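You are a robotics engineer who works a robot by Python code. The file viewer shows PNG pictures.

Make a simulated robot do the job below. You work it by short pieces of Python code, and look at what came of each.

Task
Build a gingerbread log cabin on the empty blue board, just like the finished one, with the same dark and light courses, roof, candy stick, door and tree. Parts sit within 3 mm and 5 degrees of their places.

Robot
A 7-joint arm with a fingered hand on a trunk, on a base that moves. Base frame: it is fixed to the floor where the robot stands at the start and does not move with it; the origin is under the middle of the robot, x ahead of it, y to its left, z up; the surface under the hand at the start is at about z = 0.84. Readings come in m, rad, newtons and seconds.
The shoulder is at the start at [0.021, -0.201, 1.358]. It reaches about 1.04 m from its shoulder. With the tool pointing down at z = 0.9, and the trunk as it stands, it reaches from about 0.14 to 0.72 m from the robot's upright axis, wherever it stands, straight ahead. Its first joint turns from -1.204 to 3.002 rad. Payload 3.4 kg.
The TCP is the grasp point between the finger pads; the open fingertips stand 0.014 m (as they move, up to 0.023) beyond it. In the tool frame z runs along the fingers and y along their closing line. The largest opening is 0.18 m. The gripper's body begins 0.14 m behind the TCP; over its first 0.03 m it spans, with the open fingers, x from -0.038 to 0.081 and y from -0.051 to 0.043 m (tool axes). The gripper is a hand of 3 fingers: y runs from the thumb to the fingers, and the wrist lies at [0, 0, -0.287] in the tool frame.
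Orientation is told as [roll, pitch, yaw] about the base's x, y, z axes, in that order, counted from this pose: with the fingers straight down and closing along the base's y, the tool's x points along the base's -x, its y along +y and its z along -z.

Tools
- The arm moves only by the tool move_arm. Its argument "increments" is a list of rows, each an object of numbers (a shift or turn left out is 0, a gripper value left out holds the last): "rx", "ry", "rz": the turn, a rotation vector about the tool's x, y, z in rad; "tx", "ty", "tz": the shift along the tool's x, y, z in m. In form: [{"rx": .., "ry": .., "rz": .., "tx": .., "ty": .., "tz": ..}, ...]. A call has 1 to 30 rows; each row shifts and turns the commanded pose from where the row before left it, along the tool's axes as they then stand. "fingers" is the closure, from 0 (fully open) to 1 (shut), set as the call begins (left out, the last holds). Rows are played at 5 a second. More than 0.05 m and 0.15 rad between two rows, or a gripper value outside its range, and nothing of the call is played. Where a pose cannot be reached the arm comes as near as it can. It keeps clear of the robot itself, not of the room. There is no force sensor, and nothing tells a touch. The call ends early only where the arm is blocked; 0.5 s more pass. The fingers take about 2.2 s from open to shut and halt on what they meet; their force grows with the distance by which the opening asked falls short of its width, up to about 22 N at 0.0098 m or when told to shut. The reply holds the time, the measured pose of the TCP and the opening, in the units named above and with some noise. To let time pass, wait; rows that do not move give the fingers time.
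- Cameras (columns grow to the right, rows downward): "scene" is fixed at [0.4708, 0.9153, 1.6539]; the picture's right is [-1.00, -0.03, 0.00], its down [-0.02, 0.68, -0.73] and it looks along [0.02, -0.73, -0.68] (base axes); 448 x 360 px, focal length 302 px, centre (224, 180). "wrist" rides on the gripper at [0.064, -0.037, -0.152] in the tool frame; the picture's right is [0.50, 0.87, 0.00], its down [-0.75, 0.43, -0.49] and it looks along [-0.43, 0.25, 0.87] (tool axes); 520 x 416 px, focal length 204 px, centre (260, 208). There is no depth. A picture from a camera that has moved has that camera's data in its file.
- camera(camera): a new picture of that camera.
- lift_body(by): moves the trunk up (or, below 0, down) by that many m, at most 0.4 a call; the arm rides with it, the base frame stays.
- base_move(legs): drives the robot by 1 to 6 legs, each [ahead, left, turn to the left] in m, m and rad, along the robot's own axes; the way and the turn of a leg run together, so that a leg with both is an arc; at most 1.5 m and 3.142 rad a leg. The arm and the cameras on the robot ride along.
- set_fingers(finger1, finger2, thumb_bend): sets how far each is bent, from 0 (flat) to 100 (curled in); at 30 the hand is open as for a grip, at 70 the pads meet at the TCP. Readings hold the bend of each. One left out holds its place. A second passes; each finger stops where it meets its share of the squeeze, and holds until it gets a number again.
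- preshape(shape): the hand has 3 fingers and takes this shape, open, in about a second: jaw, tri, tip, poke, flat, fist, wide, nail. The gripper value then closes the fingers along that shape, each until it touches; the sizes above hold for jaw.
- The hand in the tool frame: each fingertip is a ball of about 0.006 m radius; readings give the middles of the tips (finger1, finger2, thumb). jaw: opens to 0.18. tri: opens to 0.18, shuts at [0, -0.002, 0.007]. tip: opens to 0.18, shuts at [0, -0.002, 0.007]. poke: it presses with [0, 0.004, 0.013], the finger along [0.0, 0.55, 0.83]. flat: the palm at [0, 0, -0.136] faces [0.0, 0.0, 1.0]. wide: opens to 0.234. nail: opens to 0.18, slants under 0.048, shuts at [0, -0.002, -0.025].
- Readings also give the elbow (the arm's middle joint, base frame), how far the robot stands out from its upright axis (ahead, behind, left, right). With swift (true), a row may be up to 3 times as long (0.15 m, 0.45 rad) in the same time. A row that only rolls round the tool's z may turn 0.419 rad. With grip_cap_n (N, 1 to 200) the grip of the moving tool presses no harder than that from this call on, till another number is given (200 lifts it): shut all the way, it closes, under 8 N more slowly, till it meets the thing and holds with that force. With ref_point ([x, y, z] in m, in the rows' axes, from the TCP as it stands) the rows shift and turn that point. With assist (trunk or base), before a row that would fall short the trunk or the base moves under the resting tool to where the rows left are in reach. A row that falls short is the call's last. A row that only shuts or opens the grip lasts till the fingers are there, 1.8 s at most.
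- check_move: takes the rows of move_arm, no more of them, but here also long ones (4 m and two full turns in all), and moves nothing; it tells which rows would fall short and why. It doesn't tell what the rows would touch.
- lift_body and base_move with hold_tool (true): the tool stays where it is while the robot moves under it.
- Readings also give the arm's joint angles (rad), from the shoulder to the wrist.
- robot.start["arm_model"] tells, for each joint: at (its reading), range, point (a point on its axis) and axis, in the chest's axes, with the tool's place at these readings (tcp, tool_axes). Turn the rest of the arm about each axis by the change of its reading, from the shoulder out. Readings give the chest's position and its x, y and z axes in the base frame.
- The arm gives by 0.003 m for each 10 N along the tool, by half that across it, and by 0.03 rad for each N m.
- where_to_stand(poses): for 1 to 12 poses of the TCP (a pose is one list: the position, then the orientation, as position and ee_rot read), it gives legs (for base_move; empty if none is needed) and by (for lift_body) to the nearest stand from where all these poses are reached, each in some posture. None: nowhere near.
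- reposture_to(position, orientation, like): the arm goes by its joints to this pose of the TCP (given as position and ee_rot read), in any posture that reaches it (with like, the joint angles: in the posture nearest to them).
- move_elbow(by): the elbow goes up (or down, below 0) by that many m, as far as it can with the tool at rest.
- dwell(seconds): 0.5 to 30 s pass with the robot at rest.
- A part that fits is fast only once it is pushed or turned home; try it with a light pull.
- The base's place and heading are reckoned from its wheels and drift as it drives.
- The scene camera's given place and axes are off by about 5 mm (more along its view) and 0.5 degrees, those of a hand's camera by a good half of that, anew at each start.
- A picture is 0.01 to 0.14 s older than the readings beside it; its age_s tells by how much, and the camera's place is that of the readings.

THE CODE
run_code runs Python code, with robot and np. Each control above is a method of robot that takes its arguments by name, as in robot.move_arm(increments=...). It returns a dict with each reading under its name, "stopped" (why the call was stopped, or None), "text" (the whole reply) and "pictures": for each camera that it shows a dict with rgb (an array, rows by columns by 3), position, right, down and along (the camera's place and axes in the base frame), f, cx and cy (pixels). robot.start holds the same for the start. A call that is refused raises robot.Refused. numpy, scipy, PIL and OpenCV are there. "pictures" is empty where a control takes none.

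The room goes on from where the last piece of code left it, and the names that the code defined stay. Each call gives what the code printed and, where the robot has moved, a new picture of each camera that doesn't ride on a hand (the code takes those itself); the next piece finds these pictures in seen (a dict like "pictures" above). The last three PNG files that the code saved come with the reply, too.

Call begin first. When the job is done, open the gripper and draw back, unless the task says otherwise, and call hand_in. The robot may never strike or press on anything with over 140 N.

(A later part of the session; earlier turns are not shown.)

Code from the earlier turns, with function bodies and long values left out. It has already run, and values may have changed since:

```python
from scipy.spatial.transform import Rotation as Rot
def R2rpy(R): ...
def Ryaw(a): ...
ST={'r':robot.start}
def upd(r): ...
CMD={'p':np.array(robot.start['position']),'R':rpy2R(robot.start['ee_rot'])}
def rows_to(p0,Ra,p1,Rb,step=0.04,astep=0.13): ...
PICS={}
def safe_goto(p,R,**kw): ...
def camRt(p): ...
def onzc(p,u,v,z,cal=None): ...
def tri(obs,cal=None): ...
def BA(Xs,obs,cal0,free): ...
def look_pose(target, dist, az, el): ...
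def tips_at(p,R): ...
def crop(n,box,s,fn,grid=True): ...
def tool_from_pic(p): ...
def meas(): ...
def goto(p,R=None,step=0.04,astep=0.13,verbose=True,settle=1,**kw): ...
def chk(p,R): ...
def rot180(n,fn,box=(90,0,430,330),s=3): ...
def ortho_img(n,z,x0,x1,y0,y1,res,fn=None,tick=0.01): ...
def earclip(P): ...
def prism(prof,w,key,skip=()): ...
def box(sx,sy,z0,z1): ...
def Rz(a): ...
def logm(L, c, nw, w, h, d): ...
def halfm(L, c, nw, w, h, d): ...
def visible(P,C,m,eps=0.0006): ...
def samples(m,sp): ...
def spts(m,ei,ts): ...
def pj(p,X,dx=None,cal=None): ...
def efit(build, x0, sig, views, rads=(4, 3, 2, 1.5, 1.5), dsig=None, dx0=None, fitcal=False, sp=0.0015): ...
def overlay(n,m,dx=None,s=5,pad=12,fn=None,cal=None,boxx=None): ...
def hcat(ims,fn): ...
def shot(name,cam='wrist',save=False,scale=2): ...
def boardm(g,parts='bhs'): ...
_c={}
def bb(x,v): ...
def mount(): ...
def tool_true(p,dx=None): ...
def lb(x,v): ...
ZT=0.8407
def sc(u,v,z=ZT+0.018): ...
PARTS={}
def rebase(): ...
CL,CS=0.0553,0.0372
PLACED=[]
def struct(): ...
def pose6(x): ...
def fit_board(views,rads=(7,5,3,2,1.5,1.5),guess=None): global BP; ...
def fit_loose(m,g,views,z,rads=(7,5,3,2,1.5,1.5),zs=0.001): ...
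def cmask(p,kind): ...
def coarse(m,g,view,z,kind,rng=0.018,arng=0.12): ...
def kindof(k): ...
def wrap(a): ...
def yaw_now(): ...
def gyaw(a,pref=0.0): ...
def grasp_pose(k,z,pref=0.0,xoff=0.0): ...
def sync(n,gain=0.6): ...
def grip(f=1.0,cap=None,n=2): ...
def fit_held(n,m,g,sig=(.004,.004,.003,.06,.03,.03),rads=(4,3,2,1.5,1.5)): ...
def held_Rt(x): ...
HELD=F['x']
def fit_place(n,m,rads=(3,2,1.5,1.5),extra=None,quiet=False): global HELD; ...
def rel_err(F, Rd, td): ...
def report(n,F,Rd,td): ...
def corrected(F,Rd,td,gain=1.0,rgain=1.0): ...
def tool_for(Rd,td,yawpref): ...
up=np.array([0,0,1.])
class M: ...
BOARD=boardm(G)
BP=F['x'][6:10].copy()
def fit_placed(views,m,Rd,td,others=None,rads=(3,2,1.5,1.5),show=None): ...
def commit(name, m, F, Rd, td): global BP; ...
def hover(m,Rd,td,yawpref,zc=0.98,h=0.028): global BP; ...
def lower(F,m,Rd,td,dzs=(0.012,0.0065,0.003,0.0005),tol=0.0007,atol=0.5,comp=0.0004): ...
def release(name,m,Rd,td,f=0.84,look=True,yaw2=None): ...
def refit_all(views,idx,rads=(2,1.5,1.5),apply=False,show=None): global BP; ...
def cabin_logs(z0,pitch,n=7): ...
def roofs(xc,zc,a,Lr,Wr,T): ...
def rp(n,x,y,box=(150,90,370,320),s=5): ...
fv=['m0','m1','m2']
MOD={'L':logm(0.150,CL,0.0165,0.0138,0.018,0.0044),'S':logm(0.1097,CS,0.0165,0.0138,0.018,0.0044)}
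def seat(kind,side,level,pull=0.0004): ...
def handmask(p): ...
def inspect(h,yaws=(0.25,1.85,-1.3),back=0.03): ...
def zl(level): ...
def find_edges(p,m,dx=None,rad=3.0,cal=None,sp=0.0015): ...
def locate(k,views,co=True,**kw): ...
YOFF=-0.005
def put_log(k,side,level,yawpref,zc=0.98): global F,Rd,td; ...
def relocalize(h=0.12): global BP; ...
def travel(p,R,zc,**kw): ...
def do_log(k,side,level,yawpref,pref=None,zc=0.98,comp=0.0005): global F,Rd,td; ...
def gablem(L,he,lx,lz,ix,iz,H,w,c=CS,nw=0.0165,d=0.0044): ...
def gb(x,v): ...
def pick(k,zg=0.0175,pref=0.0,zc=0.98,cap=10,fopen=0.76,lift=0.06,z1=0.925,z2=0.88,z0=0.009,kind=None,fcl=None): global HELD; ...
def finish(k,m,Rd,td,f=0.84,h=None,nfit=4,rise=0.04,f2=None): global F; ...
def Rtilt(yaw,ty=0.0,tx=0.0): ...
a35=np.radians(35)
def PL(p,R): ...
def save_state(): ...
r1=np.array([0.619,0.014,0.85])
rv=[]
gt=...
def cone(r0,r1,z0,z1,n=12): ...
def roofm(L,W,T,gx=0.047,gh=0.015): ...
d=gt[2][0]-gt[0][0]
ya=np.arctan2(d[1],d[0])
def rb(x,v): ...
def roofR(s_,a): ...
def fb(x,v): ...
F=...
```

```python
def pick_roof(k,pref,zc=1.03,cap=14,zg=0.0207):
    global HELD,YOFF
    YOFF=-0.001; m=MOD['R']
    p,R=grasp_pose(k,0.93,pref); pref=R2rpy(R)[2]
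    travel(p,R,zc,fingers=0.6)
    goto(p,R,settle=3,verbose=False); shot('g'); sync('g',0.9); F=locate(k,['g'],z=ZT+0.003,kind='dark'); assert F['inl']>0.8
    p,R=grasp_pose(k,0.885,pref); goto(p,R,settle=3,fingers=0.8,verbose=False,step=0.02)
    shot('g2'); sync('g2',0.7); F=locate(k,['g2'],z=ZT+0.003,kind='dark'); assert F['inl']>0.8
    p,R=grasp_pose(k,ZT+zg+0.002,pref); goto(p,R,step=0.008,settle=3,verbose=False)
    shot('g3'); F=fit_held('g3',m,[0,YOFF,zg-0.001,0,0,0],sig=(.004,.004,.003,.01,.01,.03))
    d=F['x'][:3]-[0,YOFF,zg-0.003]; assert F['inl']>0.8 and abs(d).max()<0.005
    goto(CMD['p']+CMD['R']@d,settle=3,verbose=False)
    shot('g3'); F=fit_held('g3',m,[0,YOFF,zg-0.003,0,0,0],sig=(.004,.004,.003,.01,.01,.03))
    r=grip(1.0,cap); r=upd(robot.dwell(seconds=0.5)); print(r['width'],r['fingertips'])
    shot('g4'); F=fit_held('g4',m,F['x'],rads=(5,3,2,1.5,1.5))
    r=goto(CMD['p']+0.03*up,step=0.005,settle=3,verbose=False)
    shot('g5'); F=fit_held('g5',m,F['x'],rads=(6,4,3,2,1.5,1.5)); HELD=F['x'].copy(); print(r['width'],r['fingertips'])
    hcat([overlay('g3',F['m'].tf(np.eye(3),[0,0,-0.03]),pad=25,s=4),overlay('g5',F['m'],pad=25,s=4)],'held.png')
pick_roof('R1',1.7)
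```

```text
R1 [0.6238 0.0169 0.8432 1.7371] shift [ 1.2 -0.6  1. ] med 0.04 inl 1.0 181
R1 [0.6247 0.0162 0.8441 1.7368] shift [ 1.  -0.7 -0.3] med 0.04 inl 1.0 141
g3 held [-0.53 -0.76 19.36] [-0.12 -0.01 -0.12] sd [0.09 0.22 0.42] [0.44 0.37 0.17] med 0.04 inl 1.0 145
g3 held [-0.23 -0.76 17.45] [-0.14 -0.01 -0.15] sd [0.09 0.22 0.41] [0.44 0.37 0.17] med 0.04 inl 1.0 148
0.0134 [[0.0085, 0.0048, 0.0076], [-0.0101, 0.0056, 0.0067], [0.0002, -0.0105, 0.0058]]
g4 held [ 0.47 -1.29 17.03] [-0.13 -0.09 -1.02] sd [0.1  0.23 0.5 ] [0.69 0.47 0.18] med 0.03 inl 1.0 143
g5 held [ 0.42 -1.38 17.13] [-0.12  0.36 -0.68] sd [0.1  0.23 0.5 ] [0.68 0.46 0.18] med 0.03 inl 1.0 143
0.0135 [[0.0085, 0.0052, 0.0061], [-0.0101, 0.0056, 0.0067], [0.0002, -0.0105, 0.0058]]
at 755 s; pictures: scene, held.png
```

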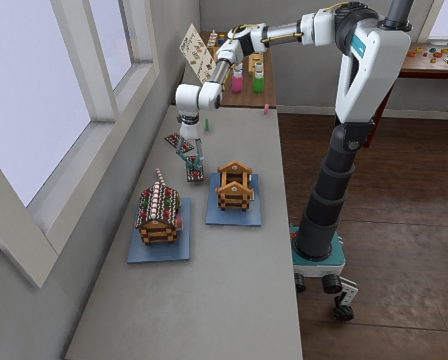

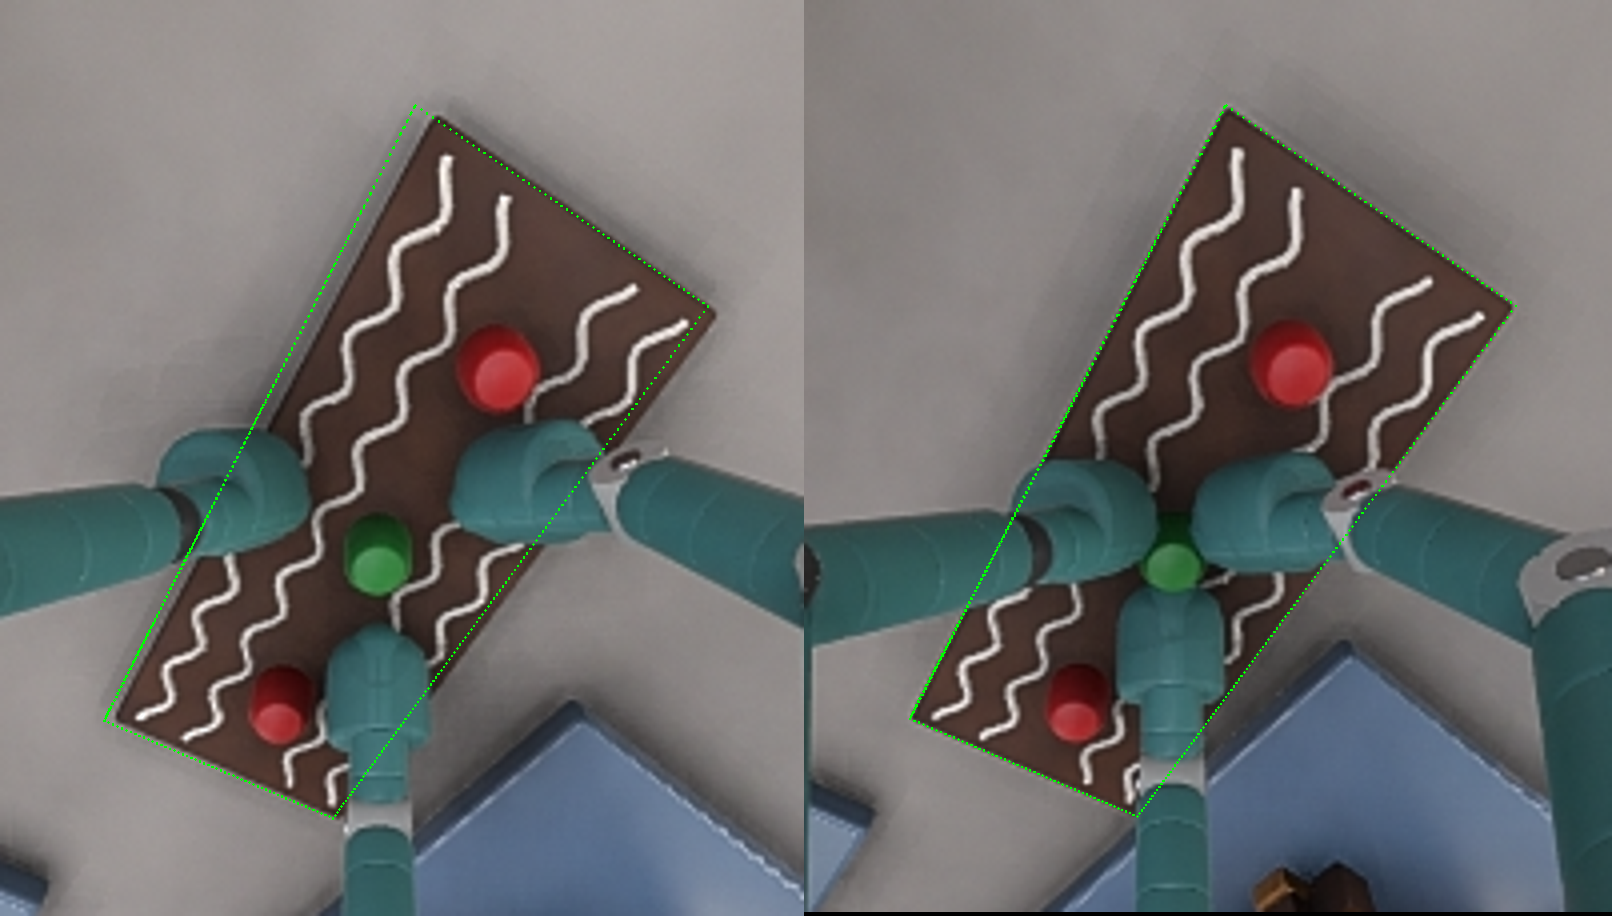

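```python
def roof_seat(s_,u=0.0087,n=0.0392):
    g=(PLACED[14][3]+PLACED[15][3])/2; d=PLACED[14][3]-PLACED[15][3]; yw=np.arctan2(d[1],d[0])-np.pi/2
    U=np.array([s_*np.cos(a35),0,-np.sin(a35)]); N=np.array([s_*np.sin(a35),0,np.cos(a35)])
    return Rz(yw)@roofR(s_,a35),np.r_[g[0],0,g[2]]+U*u+N*n,U,N
Rd,td,U,N=roof_seat(1); print(td)
p,R=tool_for(Rd,td,np.pi/2); print(p,R2rpy(R))
safe_goto([0.53,-0.10,0.915],Ryaw(np.pi/2),step=0.02,astep=0.06)
safe_goto([0.53,-0.10,0.915],R,astep=0.05,settle=3)
for i in range(2):
    upd(robot.dwell(seconds=1.5)); shot('g5'); F=fit_held('g5',MOD['R'],HELD,rads=(6,4,3,2,1.5,1.5)); HELD=F['x'].copy()
print(ST['r']['joint angles'],ST['r']['fingertips'])
```

```text
[0.0296 0.     0.106 ]
[0.5041 0.1493 0.9766] [0.6087 0.0017 1.5515]
at [ 0.5287 -0.1003  0.9145] err mm [-1.3 -0.3 -0.5] rot err [ 0.   -0.17  0.07] w 0.0135
at [ 0.5298 -0.1001  0.9151] err mm [-0.2 -0.1  0.1] rot err [-0.25 -0.33  0.32] w 0.013
g5 held [ 0.67 -1.57 17.49] [ 0.43  1.38 -3.96] sd [0.09 0.22 0.53] [0.89 0.45 0.18] med 0.03 inl 0.99 145
g5 held [ 0.65 -1.64 17.41] [ 0.54  1.52 -3.75] sd [0.09 0.22 0.52] [0.88 0.44 0.17] med 0.03 inl 0.99 147
[1.295, 0.52, -1.6, 1.477, 1.84, -1.723, -2.147] [[0.0085, 0.0052, 0.0061], [-0.0101, 0.0056, 0.0067], [0.0002, -0.0105, 0.0058]]
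at 763 s; pictures: scene
```

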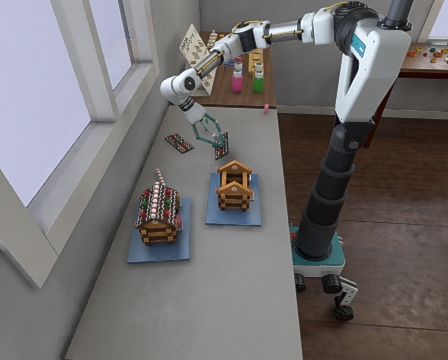

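```python
def report2(n,F,Rd,td,U,N):
    e,er,_=rel_err(F,Rd,td); Y=np.array([0,1.,0])
    print(n,'u,y,n mm',(np.array([e@U,e[1],e@N])*1000).round(2),'deg about u,y,n',np.degrees([er@U,er[1],er@N]).round(2),'| held',(HELD[:3]*1000).round(1),np.degrees(HELD[3:]).round(1),'| brd',((F['x'][6:10]-BP)*1000).round(1),'med',round(F['med'],2),'inl',round(F['inl'],2),F['n'])
    return e,er
def roof_hover(yawpref):
    global BP,F
    p,R=tool_for(Rd,td,yawpref)
    goto(np.r_[CMD['p'][:2],1.045],R,step=0.015,astep=0.05,verbose=False)
    r=safe_goto(np.r_[(p+0.03*N)[:2],1.045],R,step=0.015,astep=0.05,settle=4); assert r is not None
    shot('p0'); sync('p0',0.9); F=fit_held('p0',MOD['R'],HELD,rads=(8,6,4,3,2,1.5,1.5)); HELD[:]=F['x']
    F=fit_place('p0',MOD['R'],rads=(5,3,2,1.5,1.5)); report2('p0',F,Rd,td,U,N); assert F['inl']>0.8
    BP=F['x'][6:10].copy()
    for dn in(0.028,0.012):
        p,R=corrected(F,Rd,td+dn*N-0.001*U); r=safe_goto(p,R,settle=3,step=0.008,astep=0.03,verbose=False); assert r is not None
        shot('p1'); sync('p1'); F=fit_place('p1',MOD['R'],rads=(4,3,2,1.5,1.5)); report2('p1',F,Rd,td,U,N); assert F['inl']>0.8
        BP=F['x'][6:10].copy()
    overlay('p1',F['m'],fn='o.png',s=4,boxx=(130,50,430,340))
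roof_hover(np.pi/2); print(ST['r']['joint angles'])
```

```text
at [0.521  0.1495 1.0455] err mm [-0.4  0.3  0.5] rot err [ 0.22 -0.23  0.  ] w 0.0127
p0 held [ 0.94 -1.77 17.48] [ 0.69  1.49 -6.37] sd [0.1  0.24 0.53] [0.96 0.47 0.19] med 0.04 inl 0.98 144
p0 u,y,n mm [-25.66   0.83  67.67] deg about u,y,n [ 0.17 -0.45  2.74] | held [ 0.9 -1.8 17.5] [ 0.7  1.5 -6.4] | brd [ 0.8  0.2 -1.7  0.1] med 0.11 inl 0.98 1422
p1 u,y,n mm [-0.95  0.39 27.88] deg about u,y,n [-0.45 -0.42  0.61] | held [ 1.  -1.7 17.4] [ 1.   1.7 -6.8] | brd [-0.5 -0.4  0.  -3.3] med 0.12 inl 0.96 948
p1 u,y,n mm [-0.48 -0.8  11.32] deg about u,y,n [-0.14  0.16  0.21] | held [ 1.  -1.7 17.4] [ 1.1  1.6 -7.3] | brd [ 0.7  0.5 -0.3 -1.6] med 0.13 inl 0.97 934
[1.417, 0.049, -1.611, 1.246, 2.033, -1.67, -1.787]
at 773 s; pictures: scene, o.png
```

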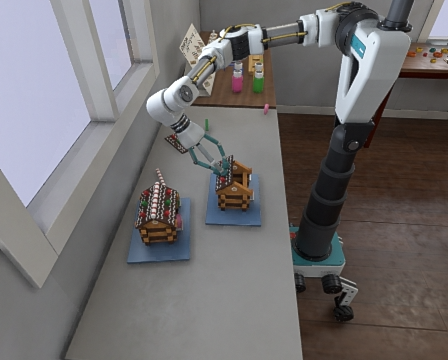

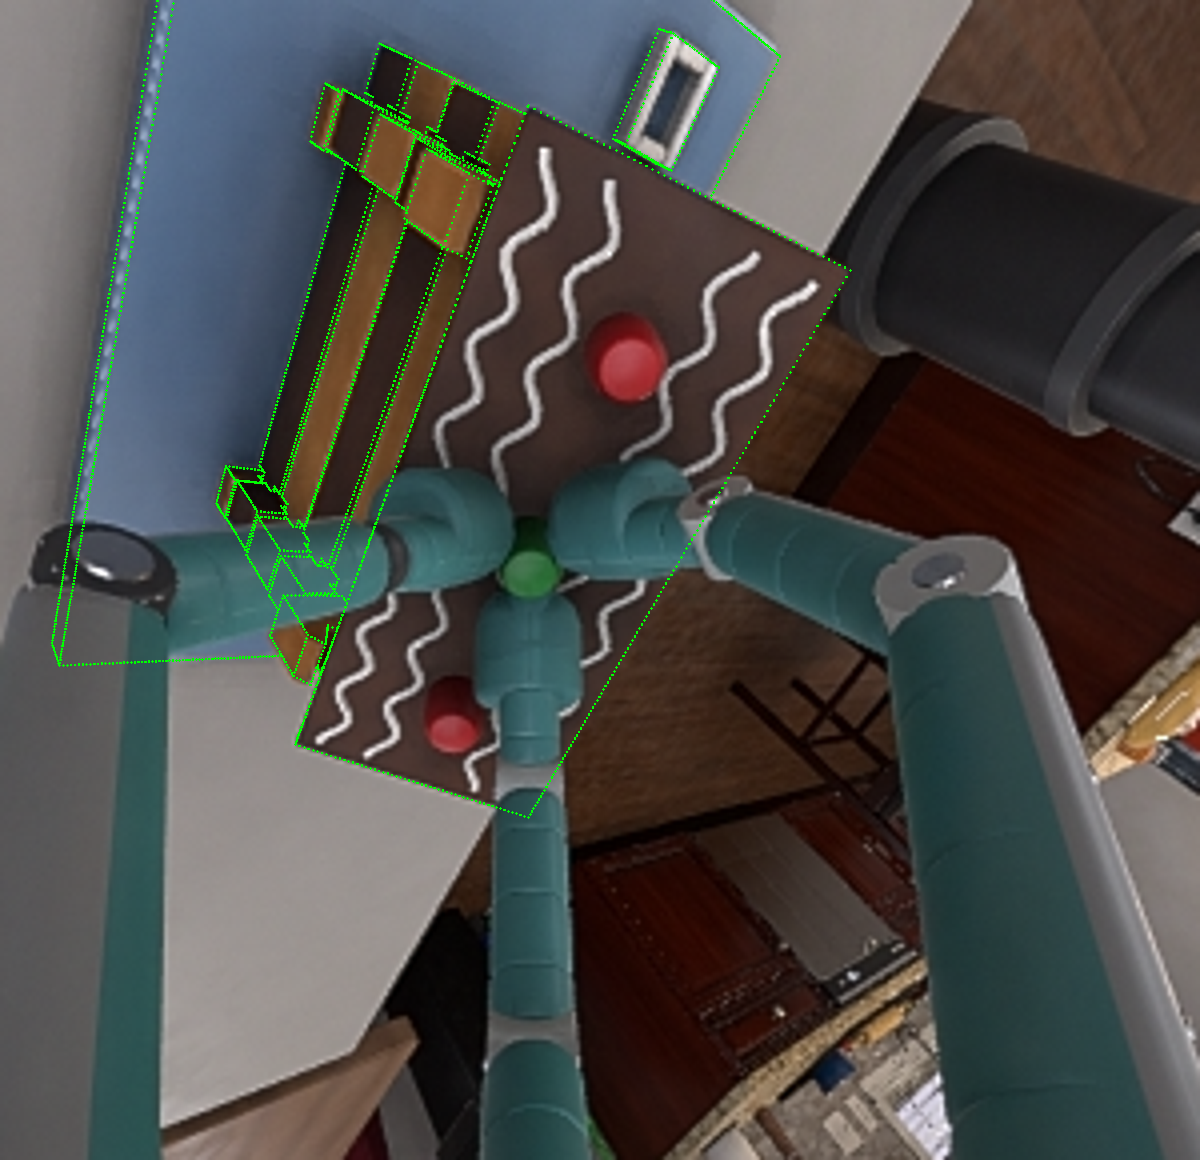

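```python
def roof_lower(steps):
    global F
    for dn,du in steps:
        p,R=corrected(F,Rd,td+dn*N+du*U,rgain=0.9); goto(p,R,settle=3,step=0.003,astep=0.02,verbose=False)
        shot('p3'); F=fit_place('p3',MOD['R']); e,er=report2('dn%.1f'%(dn*1000),F,Rd,td,U,N)
        if F['inl']<0.8 or e@N>dn+0.002: print('STOP'); break
    overlay('p3',F['m'],fn='o.png',s=4,boxx=(130,50,430,340))
roof_lower([(0.007,-0.001),(0.003,-0.0007),(0.0005,-0.0002)])
```

```text
dn7.0 u,y,n mm [-1.86 -0.25  7.21] deg about u,y,n [-0.02  0.01  0.35] | held [ 1.  -1.6 17.4] [ 1.1  1.6 -7.3] | brd [-1.8 -0.2  0.2  3.2] med 0.14 inl 0.96 944
dn3.0 u,y,n mm [-0.46  0.37  2.77] deg about u,y,n [ 0.44 -0.02 -0.09] | held [ 1.  -1.6 17.6] [ 1.2  1.5 -7.3] | brd [-0.9  0.7  1.   2.1] med 0.15 inl 0.96 944
dn0.5 u,y,n mm [-0.52  0.21  1.14] deg about u,y,n [ 0.02  0.04 -0.35] | held [ 1.  -1.6 17.6] [ 1.2  1.4 -7.3] | brd [-0.5  0.1  0.9  1.5] med 0.15 inl 0.96 933
at 776 s; pictures: scene, o.png
```

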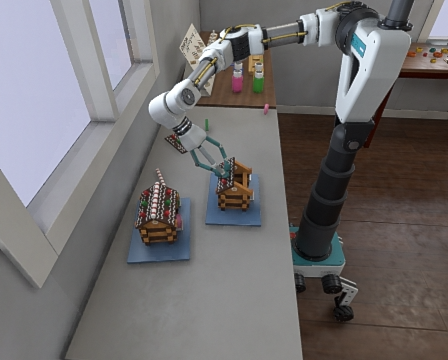

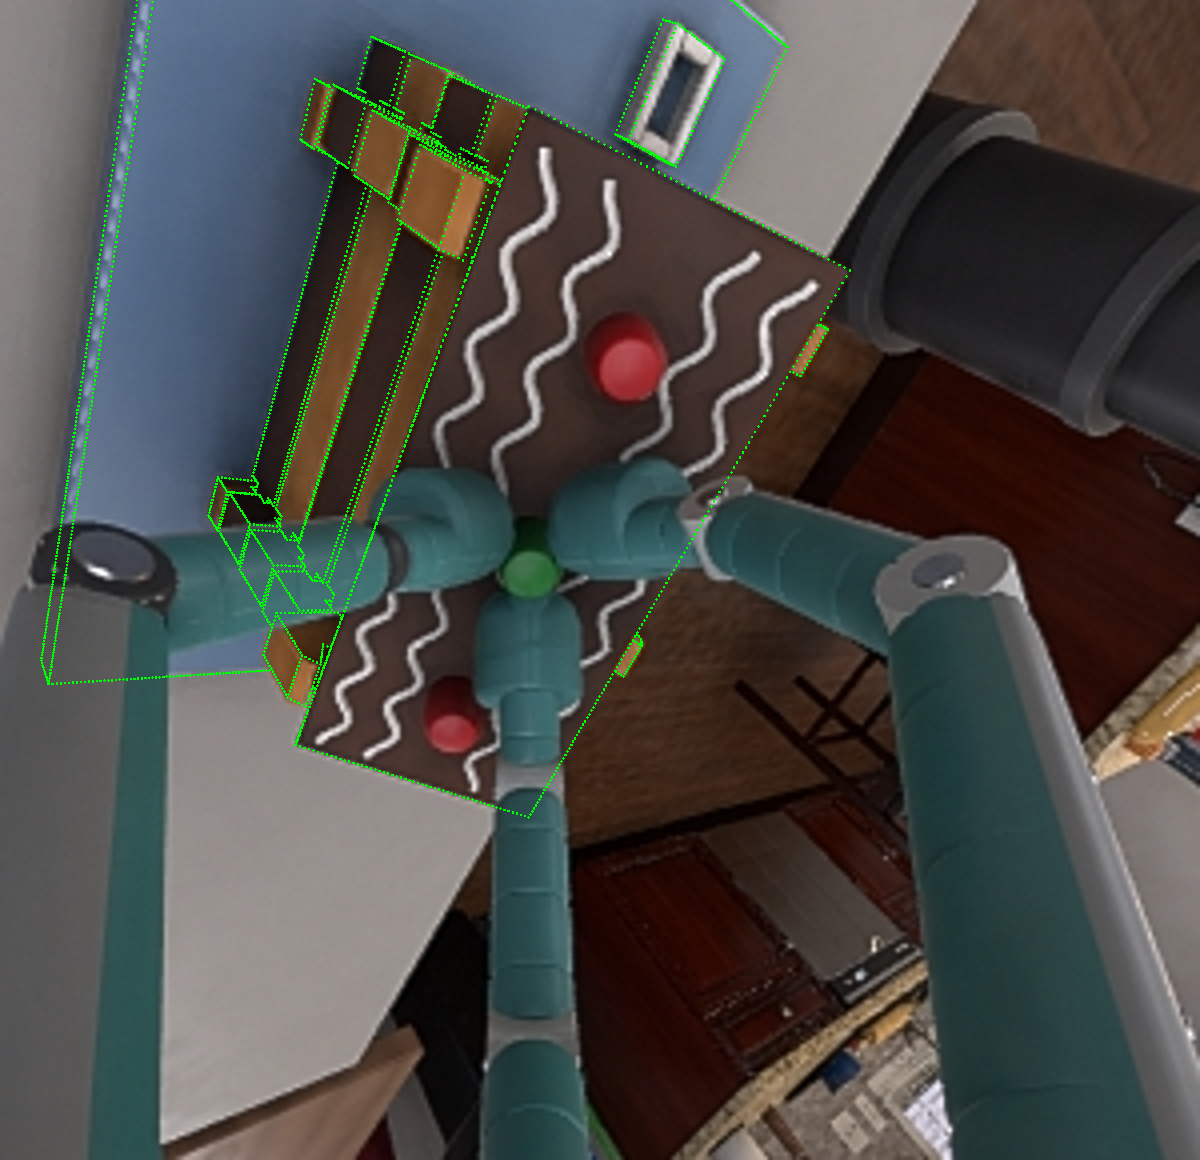

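```python
def roof_finish(k):
    global F
    r=grip(0.84,n=3); shot('r0')
    Nb=Rz(BP[3])@N
    goto(CMD['p']+0.025*Nb,step=0.006,settle=0,verbose=False); goto(CMD['p']+0.02*Nb,settle=3,verbose=False); shot('r1')
    F=fit_placed(['r0'],MOD['R'],Rd,td); F=fit_placed(['r1'],MOD['R'],Rd,td)
    goto(CMD['p']+0.03*up,Ryaw(yaw_now()),verbose=False,settle=0)
    iv=inspect(0.175,(1.85,0.25) if yaw_now()>0 else (-1.3,0.25),back=0.04)
    F=fit_placed(iv+['r1'],MOD['R'],Rd,td); e=F['t']-td; print('u,y,n',np.array([e@U,e[1],e@N])*1000,'at',F['t']*1000)
    PLACED.append((k,MOD['R'],F['R'],F['t']))
    hcat([overlay(v,F['m'],F['dx'][i],s=4,boxx=(165,85,355,310)) for i,v in enumerate(iv)],'o.png')
    return iv
roof_lower([(0.0,0.0)])
iv=roof_finish('R1'); F=refit_all(iv,[12,13,14,15,16],apply=False)
```

```text
dn0.0 u,y,n mm [0.16 0.13 0.76] deg about u,y,n [0.1  0.15 0.08] | held [ 0.8 -1.6 17. ] [ 1.2  1.2 -7.2] | brd [-1.4 -1.4  0.2  0.5] med 0.13 inl 0.94 929
['r0'] placed off mm [ 3.83  0.1  -2.48] deg [ 0.62  0.27 -0.7 ] | brd [-2.4 -0.7  0.9  1.5] med 0.14 inl 0.92 907
['r1'] placed off mm [0.53 0.   0.27] deg [-0.08  0.16 -0.15] | brd [-0.7  0.7 -0.1  1. ] med 0.12 inl 0.97 1068
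['i0', 'i1', 'r1'] placed off mm [ 0.18 -0.11 -0.57] deg [ 0.23 -0.19 -0.33] | brd [-0.8  0.3  1.2  1.3] med 0.11 inl 0.98 4731
u,y,n [ 0.4714 -0.1069 -0.3598] at [ 29.8022  -0.1069 105.4555]
board [-0.5  0.   1.4  3.7] med 0.09 inl 0.99
  LL1 at [37.2  -0.01 68.57] chg [-0.03  0.21 -0.03] deg [0.01 0.   0.05] yaw 89.77
  LL2 at [-37.94   0.05  69.11] chg [-0.88  0.26  0.51] deg [ 0.13  0.02 -0.14] yaw 89.62
  G1 at [-1.02 55.36 79.  ] chg [-0.91  0.08  0.1 ] deg [-0.01  0.2   0.  ] yaw -0.15
  G2 at [ -0.98 -54.93  78.98] chg [-1.11  0.17  0.08] deg [-0.01  0.18 -0.37] yaw -0.28
  R1 at [ 28.77  -0.08 105.76] chg [-1.03  0.02  0.31] deg [ 0.05 -0.17 -0.07] yaw 89.71
at 789 s; pictures: scene, o.png
```

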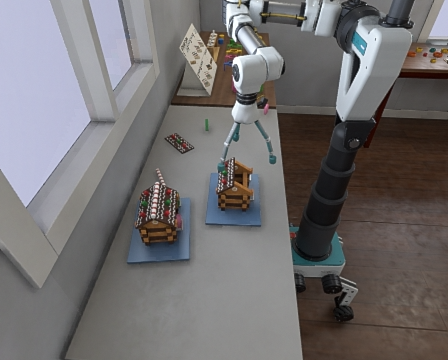

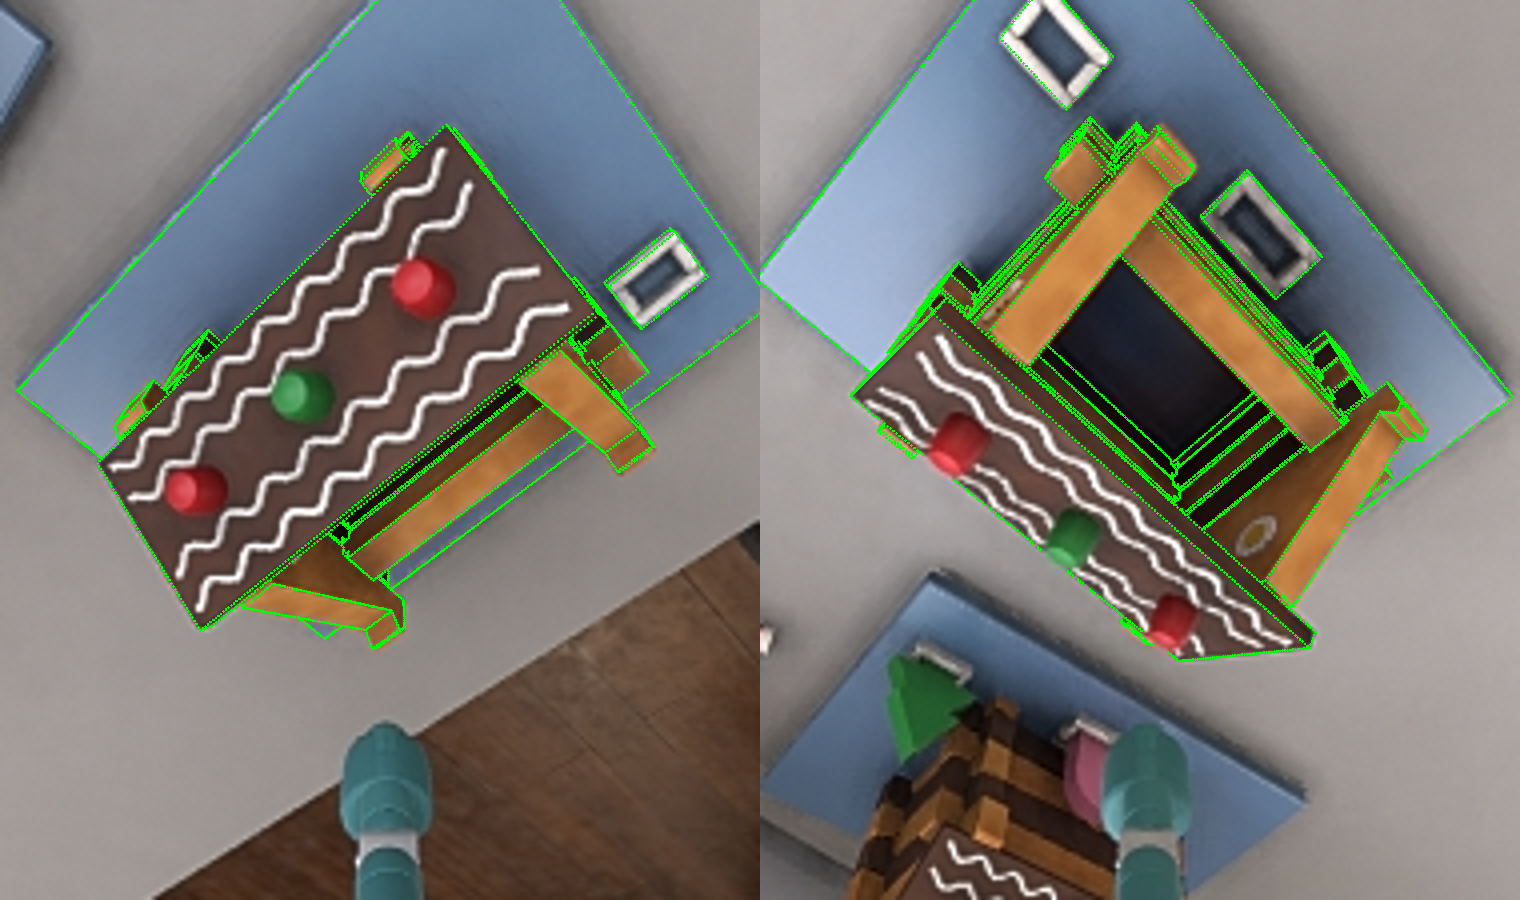

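```python
F=refit_all(iv,[10,11,12,13,14,15,16],apply=True)
a=onzc(PICS['R2'],274,191,ZT+0.02); b=onzc(PICS['R2'],254.8,235.7,ZT+0.02); print(a,b)
PARTS['R2']=np.r_[(a+b)[:2]/2,np.arctan2(*(b-a)[[1,0]])]
pick_roof('R2',-1.2,zc=1.04)
```

```text
board [-0.5  0.   1.4  3.4] med 0.09 inl 0.99
  SD3 at [ 0.02 55.78 58.81] chg [-0.46 -0.05  0.01] deg [-0.37  0.09 -0.15] yaw 0.09
  SD4 at [ -0.3  -54.83  58.84] chg [-0.05  0.34  0.04] deg [-0.16  0.01  0.01] yaw 0.24
  LL1 at [37.2   0.02 68.57] chg [-0.03  0.24 -0.03] deg [0.   0.   0.06] yaw 89.77
  LL2 at [-37.97   0.06  69.13] chg [-0.91  0.28  0.53] deg [ 0.14  0.02 -0.13] yaw 89.63
  G1 at [-1.06 55.36 79.  ] chg [-0.95  0.08  0.1 ] deg [-0.02  0.2   0.01] yaw -0.15
  G2 at [ -1.05 -54.9   79.  ] chg [-1.17  0.2   0.1 ] deg [ 0.01  0.18 -0.36] yaw -0.27
  R1 at [ 28.73  -0.06 105.75] chg [-1.08  0.05  0.29] deg [ 0.04 -0.15 -0.06] yaw 89.73
[ 0.6869 -0.1568  0.8607] [ 0.7465 -0.224   0.8607]
R2 [ 0.7175 -0.1908  0.8443 -0.8443] shift [ 0.9 -0.4  0.8] med 0.03 inl 1.0 187
R2 [ 0.7185 -0.1905  0.8434 -0.847 ] shift [ 0.9  0.3 -2.7] med 0.05 inl 1.0 143
g3 held [-0.35 -2.17 19.28] [-0.11  0.07  0.17] sd [0.09 0.22 0.42] [0.44 0.37 0.17] med 0.04 inl 1.0 148
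g3 held [ 0.1  -0.84 17.63] [-0.19  0.26  0.17] sd [0.09 0.22 0.41] [0.43 0.37 0.17] med 0.04 inl 1.0 147
0.0121 [[0.0089, 0.0044, 0.0076], [-0.009, 0.007, 0.0073], [0.0003, -0.0114, 0.0055]]
g4 held [ 0.16 -1.52 17.14] [-0.07  0.34  0.04] sd [0.1  0.24 0.5 ] [0.67 0.46 0.18] med 0.04 inl 1.0 145
g5 held [-0.32 -2.59 17.26] [-10.67   1.24   2.76] sd [0.26 0.4  0.91] [1.19 0.84 0.37] med 0.25 inl 0.82 66
0.0115 [[0.0082, 0.0064, 0.0069], [-0.0113, 0.0041, 0.008], [0.0003, -0.0114, 0.0055]]
at 804 s; pictures: scene, held.png
```

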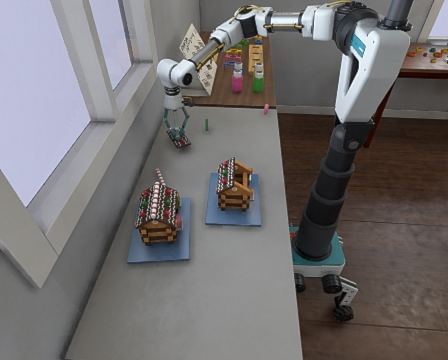

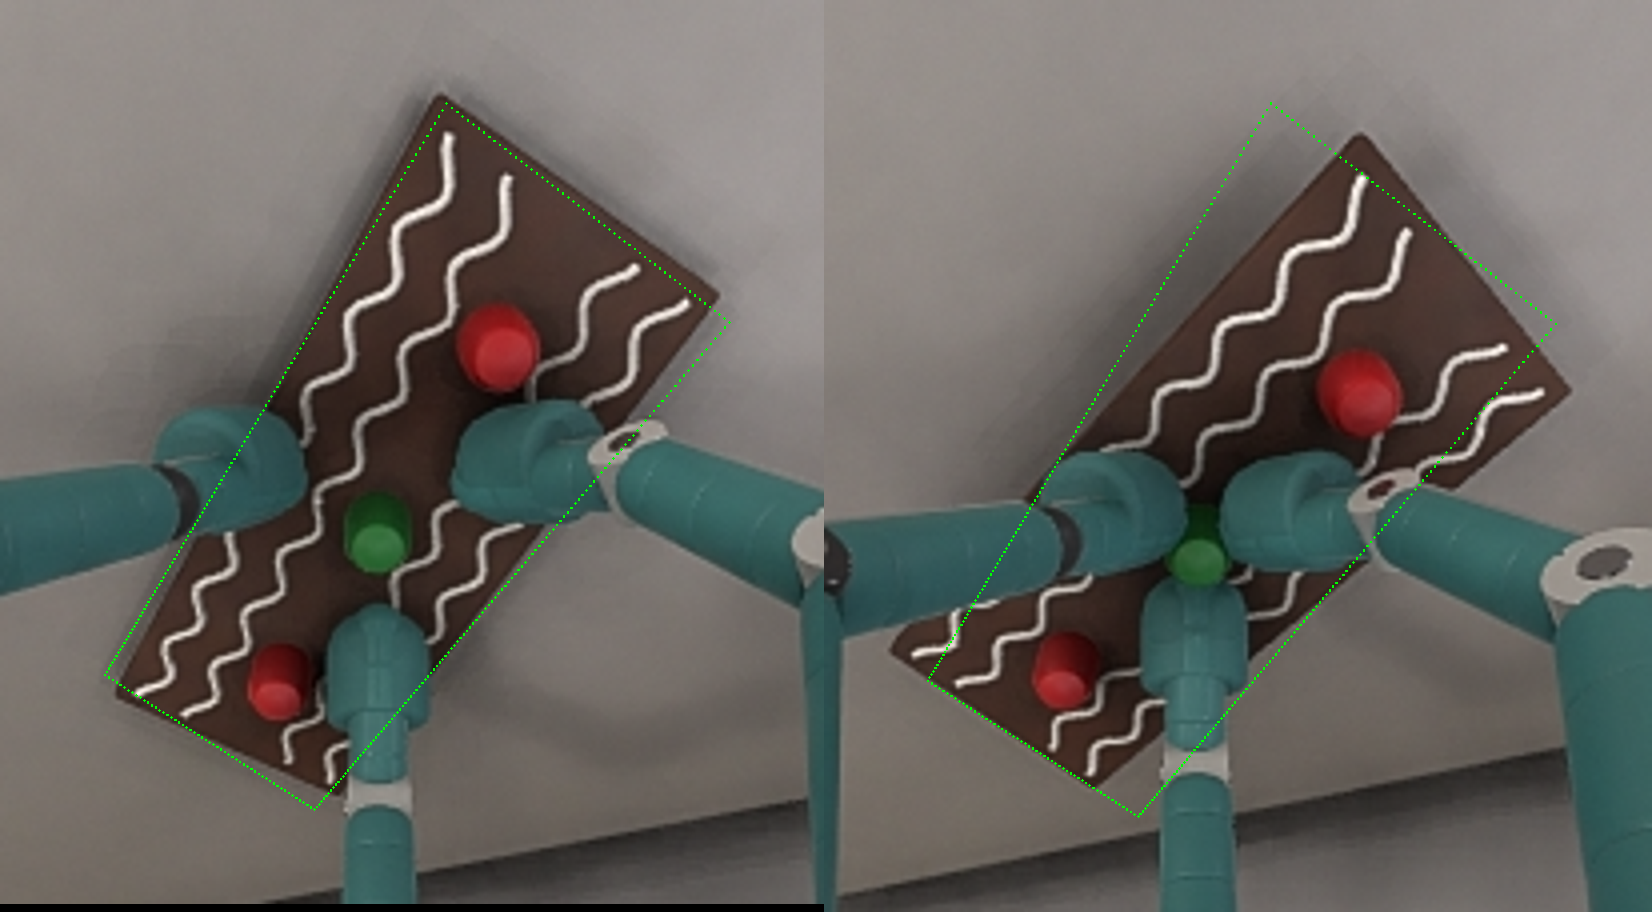

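```python
def refind(n,m,g,dy=(-0.3,-0.2,-0.1,0,0.1,0.2,0.3)):
    pt,Rt=tool_true(PICS[n]); best=None
    def b(x,v):
        R,t=held_Rt(x); return m.tf(Rt@R,pt+Rt@t)
    for d in dy:
        F=efit(b,g+np.array([0,0,0,0,0,d]),(.002,.002,.002,.02,.02,.08),[n],rads=(6,4,3,2,1.5))
        F['sc']=F['inl']*F['n']
        if best is None or F['sc']>best['sc']: best=F
    return fit_held(n,m,best['x'])
g=np.array([0,-0.0015,0.0172,0,0,0.0])
F=refind('g5',MOD['R'],g); HELD=F['x'].copy()
for i in range(3):
    upd(robot.dwell(seconds=1.5)); shot('g5'); F=refind('g5',MOD['R'],HELD,dy=(-0.1,0,0.1)); HELD=F['x'].copy(); print(ST['r']['fingertips'])
overlay('g5',F['m'],pad=25,s=4,fn='held.png');
```

```text
g5 held [-0.04 -1.54 17.49] [ 0.79  1.79 13.16] sd [0.12 0.27 0.52] [0.56 0.53 0.19] med 0.06 inl 0.99 139
g5 held [ 0.28 -1.78 17.03] [1.62 0.99 9.76] sd [0.12 0.27 0.51] [0.57 0.51 0.19] med 0.08 inl 0.99 142
[[0.0075, 0.0051, 0.0069], [-0.0102, 0.0048, 0.0071], [0.0003, -0.0114, 0.0055]]
g5 held [ 1.09 -1.42 16.07] [2.   0.72 8.17] sd [0.35 0.5  1.35] [1.84 1.25 0.52] med 0.22 inl 0.78 65
[[0.01, 0.0042, 0.0068], [-0.0073, 0.0072, 0.0075], [-0.0002, -0.0111, 0.0071]]
g5 held [-0.24 -1.61 17.42] [-0.49  0.67 12.49] sd [0.13 0.26 0.5 ] [0.56 0.53 0.19] med 0.05 inl 0.99 142
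[[0.0077, 0.0047, 0.0072], [-0.0095, 0.0046, 0.0072], [-0.0001, -0.0113, 0.0068]]
at 808 s; pictures: scene, held.png
```

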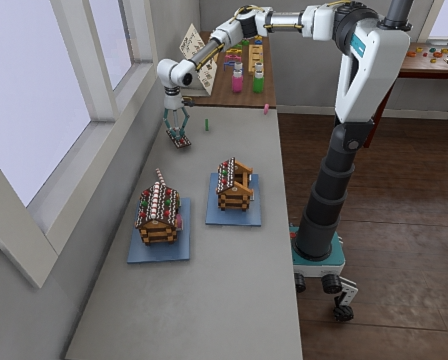

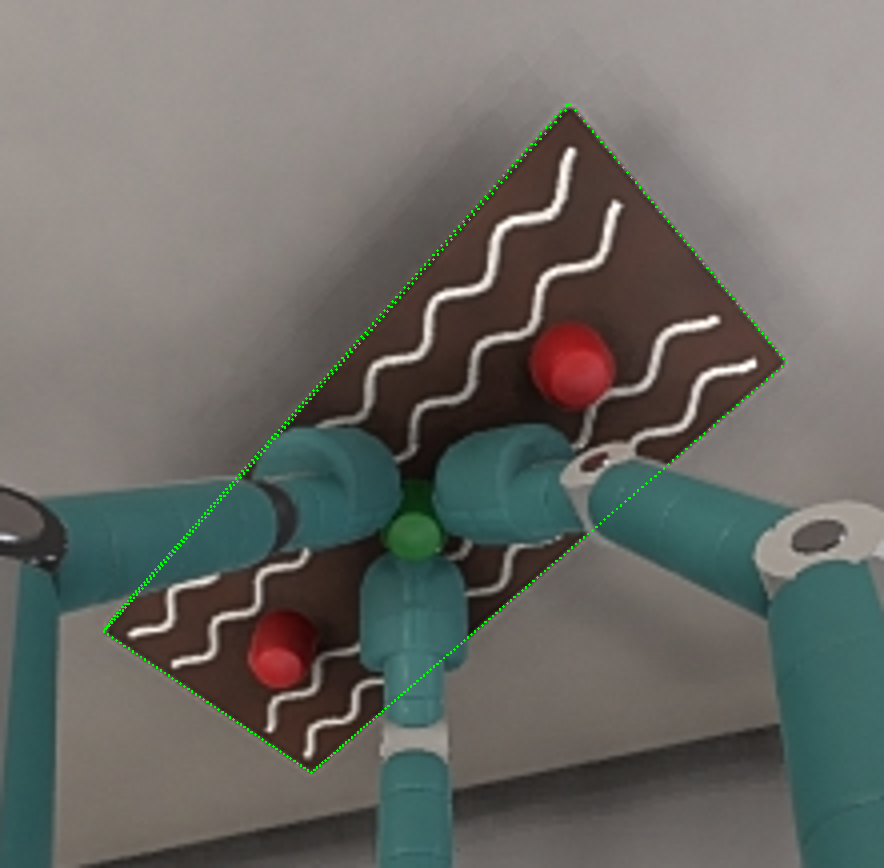

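```python
def series(N_=6):
    for i in range(N_):
        shot('s%d'%i); 
        upd(robot.dwell(seconds=0.5))
    for i in range(N_):
        F=refind('s%d'%i,MOD['R'],np.array([0,-0.0015,0.0172,0,0,HELD[5]]),dy=(-0.4,-0.3,-0.2,-0.1,0,0.1,0.2))
    return F
F=series(5)
r=grip(1.0,8); upd(robot.dwell(seconds=1.5)); print('--- 8 N',r['width'])
F=series(5); HELD=F['x'].copy()
```

```text
s0 held [-0.23 -1.6  17.45] [-0.51  0.64 12.5 ] sd [0.13 0.26 0.5 ] [0.57 0.53 0.19] med 0.06 inl 0.99 142
s1 held [-0.08 -1.45 17.31] [ 0.41  0.47 11.24] sd [0.12 0.26 0.48] [0.56 0.51 0.19] med 0.06 inl 0.99 145
s2 held [ 0.   -1.56 17.19] [ 1.04  0.43 10.82] sd [0.12 0.26 0.49] [0.56 0.51 0.19] med 0.07 inl 0.99 144
s3 held [-0.01 -1.59 17.16] [ 0.92  0.33 10.65] sd [0.12 0.26 0.49] [0.57 0.52 0.19] med 0.07 inl 0.99 143
s4 held [-0.01 -1.59 17.16] [ 0.93  0.34 10.65] sd [0.12 0.26 0.49] [0.57 0.52 0.19] med 0.07 inl 0.99 143
--- 8 N 0.0124
s0 held [ 0.1  -1.38 17.6 ] [-1.09 -0.06  8.66] sd [0.12 0.25 0.49] [0.59 0.52 0.18] med 0.05 inl 0.99 144
s1 held [ 0.07 -1.4  17.54] [-0.62 -0.08  9.05] sd [0.12 0.26 0.5 ] [0.59 0.52 0.19] med 0.06 inl 0.99 142
s2 held [ 0.07 -1.4  17.55] [-0.63 -0.09  9.05] sd [0.12 0.26 0.5 ] [0.59 0.52 0.19] med 0.06 inl 0.99 142
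s3 held [ 0.07 -1.4  17.53] [-0.61 -0.07  9.05] sd [0.12 0.26 0.5 ] [0.59 0.52 0.19] med 0.06 inl 0.99 142
s4 held [ 0.07 -1.4  17.55] [-0.63 -0.08  9.06] sd [0.12 0.26 0.5 ] [0.59 0.52 0.19] med 0.06 inl 0.99 142
at 816 s; pictures: scene
```

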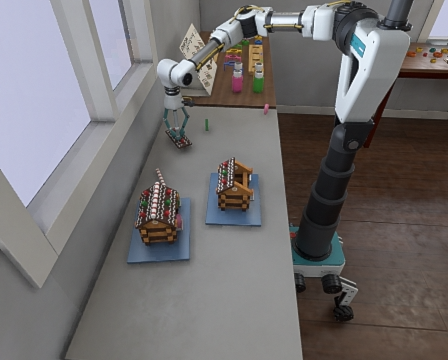

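```python
Rd,td,U,N=roof_seat(-1); print(td)
p,R=tool_for(Rd,td,-np.pi/2); print(p,R2rpy(R))
safe_goto([0.64,-0.10,0.915],Ryaw(-np.pi/2),step=0.015,astep=0.05)
safe_goto([0.64,-0.10,0.915],R,astep=0.05,settle=3)
for i in range(3):
    upd(robot.dwell(seconds=1.0)); shot('g5'); F=refind('g5',MOD['R'],HELD,dy=(-0.15,0,0.15)); HELD=F['x'].copy()
print(ST['r']['joint angles'],ST['r']['fingertips'])
p,R=tool_for(Rd,td,-np.pi/2)
rows=[];pp,RR=CMD['p'],CMD['R']
for q in([0.64,-0.10,1.045],[0.52,0.149,1.045],np.r_[(p+0.03*N)[:2],1.045],p):
    rows+=rows_to(pp,RR,np.array(q),R,0.05,0.3); pp,RR=np.array(q),R
print(robot.check_move(increments=rows)['text'])
```

```text
[-0.0307  0.      0.106 ]
[0.427  0.1501 0.9764] [ 0.5941 -0.0885 -1.449 ]
at [ 0.6398 -0.1001  0.9147] err mm [-0.2 -0.1 -0.3] rot err [-0.    0.11  0.45] w 0.0127
at [ 0.6403 -0.1     0.9151] err mm [0.3 0.  0.1] rot err [ 0.11 -0.21  0.19] w 0.0128
g5 held [ 0.26 -1.59 17.41] [1.02 0.61 9.25] sd [0.12 0.26 0.5 ] [0.57 0.51 0.19] med 0.06 inl 0.99 141
g5 held [ 0.24 -1.28 17.74] [-0.89  0.47  9.39] sd [0.12 0.26 0.5 ] [0.59 0.52 0.19] med 0.05 inl 0.99 140
g5 held [ 0.24 -1.44 17.75] [-0.76  0.52 10.04] sd [0.12 0.26 0.5 ] [0.58 0.52 0.19] med 0.06 inl 0.99 140
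[1.292, 0.794, -1.997, 2.124, 0.382, -1.204, 1.588] [[0.0094, 0.0052, 0.0067], [-0.0098, 0.0048, 0.0072], [0.0, -0.0116, 0.0072]]
every row is in reach
fingertips at the last pose, as now bent (base frame): [[0.432, 0.159, 0.97], [0.435, 0.141, 0.972], [0.419, 0.148, 0.961]]
at 826 s; pictures: scene
```

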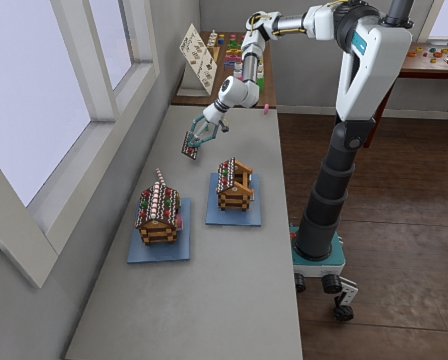

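```python
goto([0.64,-0.10,1.055],step=0.015,verbose=False); goto([0.52,0.149,1.055],step=0.015,verbose=False)
def roof_hover(yawpref,zc=1.055):
    global BP,F,HELD
    p,R=tool_for(Rd,td,yawpref)
    r=safe_goto(np.r_[(p+0.03*N)[:2],zc],R,step=0.015,astep=0.05,settle=4); assert r is not None
    upd(robot.dwell(seconds=1.0))
    shot('p0'); sync('p0',0.9); F=refind('p0',MOD['R'],HELD,dy=(-0.15,0,0.15)); HELD=F['x'].copy()
    F=fit_place('p0',MOD['R'],rads=(5,3,2,1.5,1.5)); report2('p0',F,Rd,td,U,N); assert F['inl']>0.8
    BP=F['x'][6:10].copy()
    for dn in(0.028,0.013):
        p,R=corrected(F,Rd,td+dn*N-0.0003*U); r=safe_goto(p,R,settle=4,step=0.008,astep=0.03,verbose=False); assert r is not None
        shot('p1'); sync('p1'); F=refind('p1',MOD['R'],HELD,dy=(-0.1,0,0.1)); HELD=F['x'].copy()
        F=fit_place('p1',MOD['R'],rads=(4,3,2,1.5,1.5)); report2('p1',F,Rd,td,U,N); assert F['inl']>0.8
        BP=F['x'][6:10].copy()
    overlay('p1',F['m'],fn='o.png',s=4,boxx=(130,50,430,340))
roof_hover(-np.pi/2); print(ST['r']['joint angles'])
```

```text
at [0.4084 0.1499 1.0532] err mm [-1.3 -0.2 -1.8] rot err [-0.12 -0.07 -0.07] w 0.0119
p0 held [ 0.36 -1.41 18.06] [ 1.47  0.01 10.39] sd [0.15 0.28 0.56] [0.57 0.59 0.2 ] med 0.05 inl 0.99 141
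p0 u,y,n mm [-30.43  -0.63  72.17] deg about u,y,n [ 0.8   2.16 -0.48] | held [ 0.4 -1.4 18.1] [ 1.5 -0.  10.4] | brd [-2.3  0.3 -0.9  0.3] med 0.12 inl 0.97 1692
p1 held [ 0.37 -1.6  17.77] [ 1.19  0.25 10.3 ] sd [0.13 0.27 0.53] [0.57 0.55 0.2 ] med 0.08 inl 0.98 142
p1 u,y,n mm [ 0.55  0.22 27.89] deg about u,y,n [-0.05 -0.19  0.1 ] | held [ 0.4 -1.6 17.8] [ 1.2  0.3 10.3] | brd [ 0.4 -0.6  0.5  1.3] med 0.1 inl 0.97 1117
p1 held [ 0.38 -1.6  17.81] [ 1.24  0.21 10.32] sd [0.13 0.27 0.54] [0.57 0.56 0.2 ] med 0.07 inl 0.97 141
p1 u,y,n mm [-0.99  0.26 13.47] deg about u,y,n [-0.03 -0.16  0.09] | held [ 0.4 -1.6 17.8] [ 1.3  0.2 10.3] | brd [-1.   0.3 -0.4  1.2] med 0.11 inl 0.95 1062
[1.583, -0.105, -2.166, 2.361, 0.799, -1.709, 2.436]
at 840 s; pictures: scene, o.png
```

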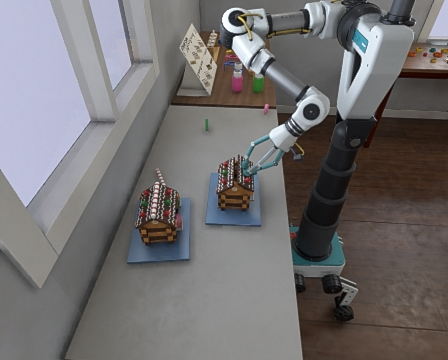

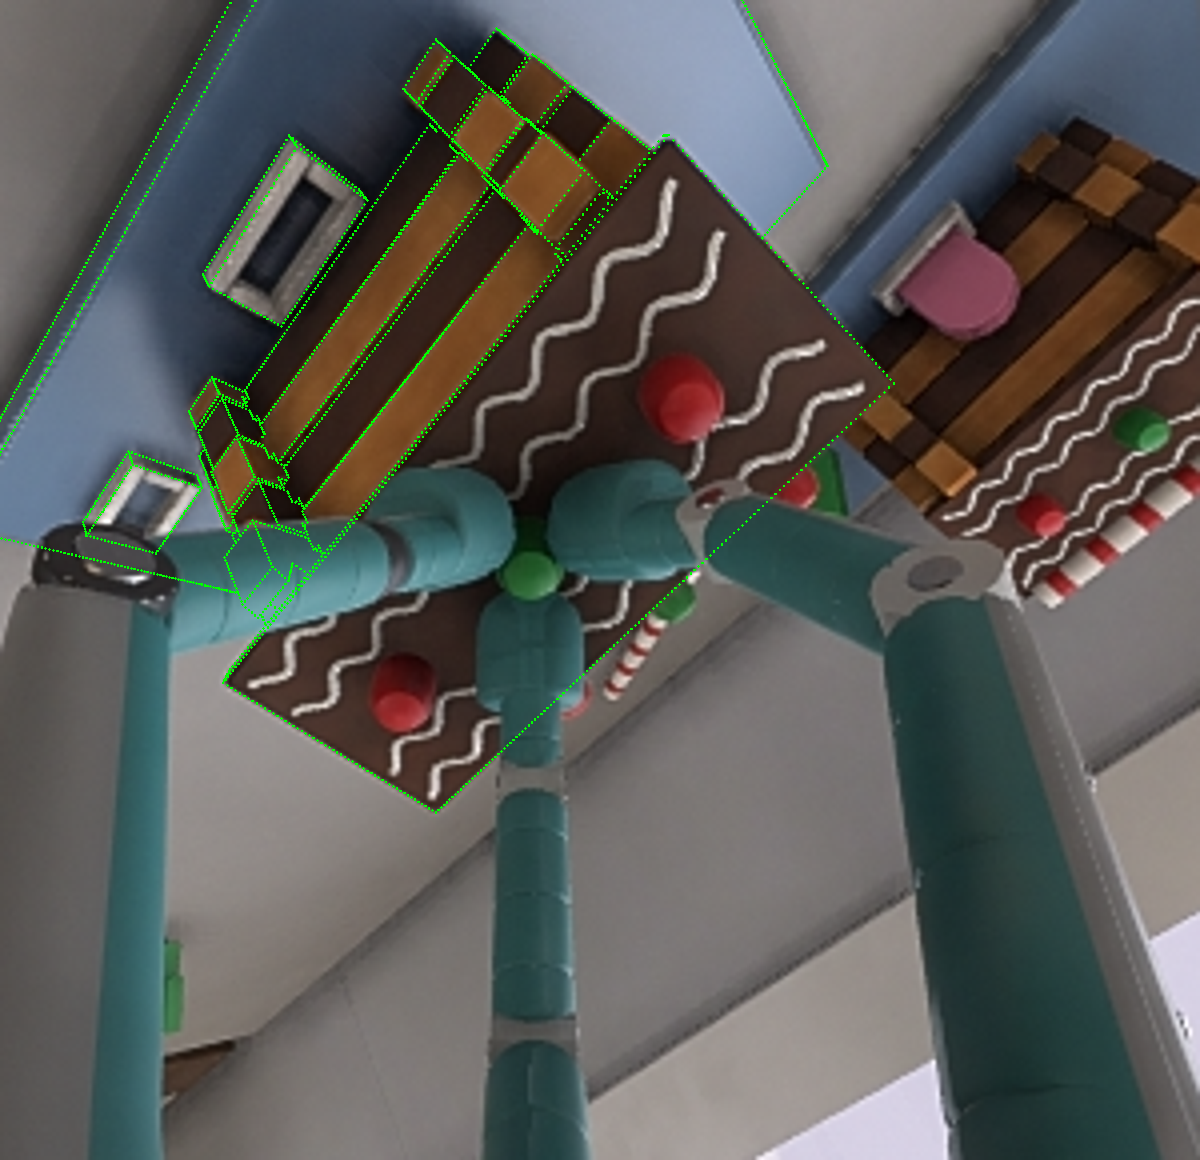

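```python
roof_lower([(0.007,-0.0006),(0.0035,-0.0004),(0.0012,-0.0001)])
```

```text
dn7.0 u,y,n mm [-0.42 -0.82  6.37] deg about u,y,n [-0.16 -0.15  0.09] | held [ 0.3 -1.5 17.7] [ 1.2  0.3 10.3] | brd [1.  0.1 0.  1.3] med 0.1 inl 0.95 1037
dn3.5 u,y,n mm [0.41 0.49 4.35] deg about u,y,n [-0.36 -0.62  0.75] | held [ 0.4 -1.5 17.7] [0.3 0.4 9.6] | brd [ 0.9 -0.5 -0.3 -1.1] med 0.11 inl 0.96 1005
dn1.2 u,y,n mm [-1.09  0.08  0.67] deg about u,y,n [-0.04 -0.13 -0.38] | held [ 0.4 -1.2 17.8] [ 0.1  0.5 10. ] | brd [ 1.8  0.5 -0.  -1.4] med 0.11 inl 0.94 1014
at 844 s; pictures: scene, o.png
```

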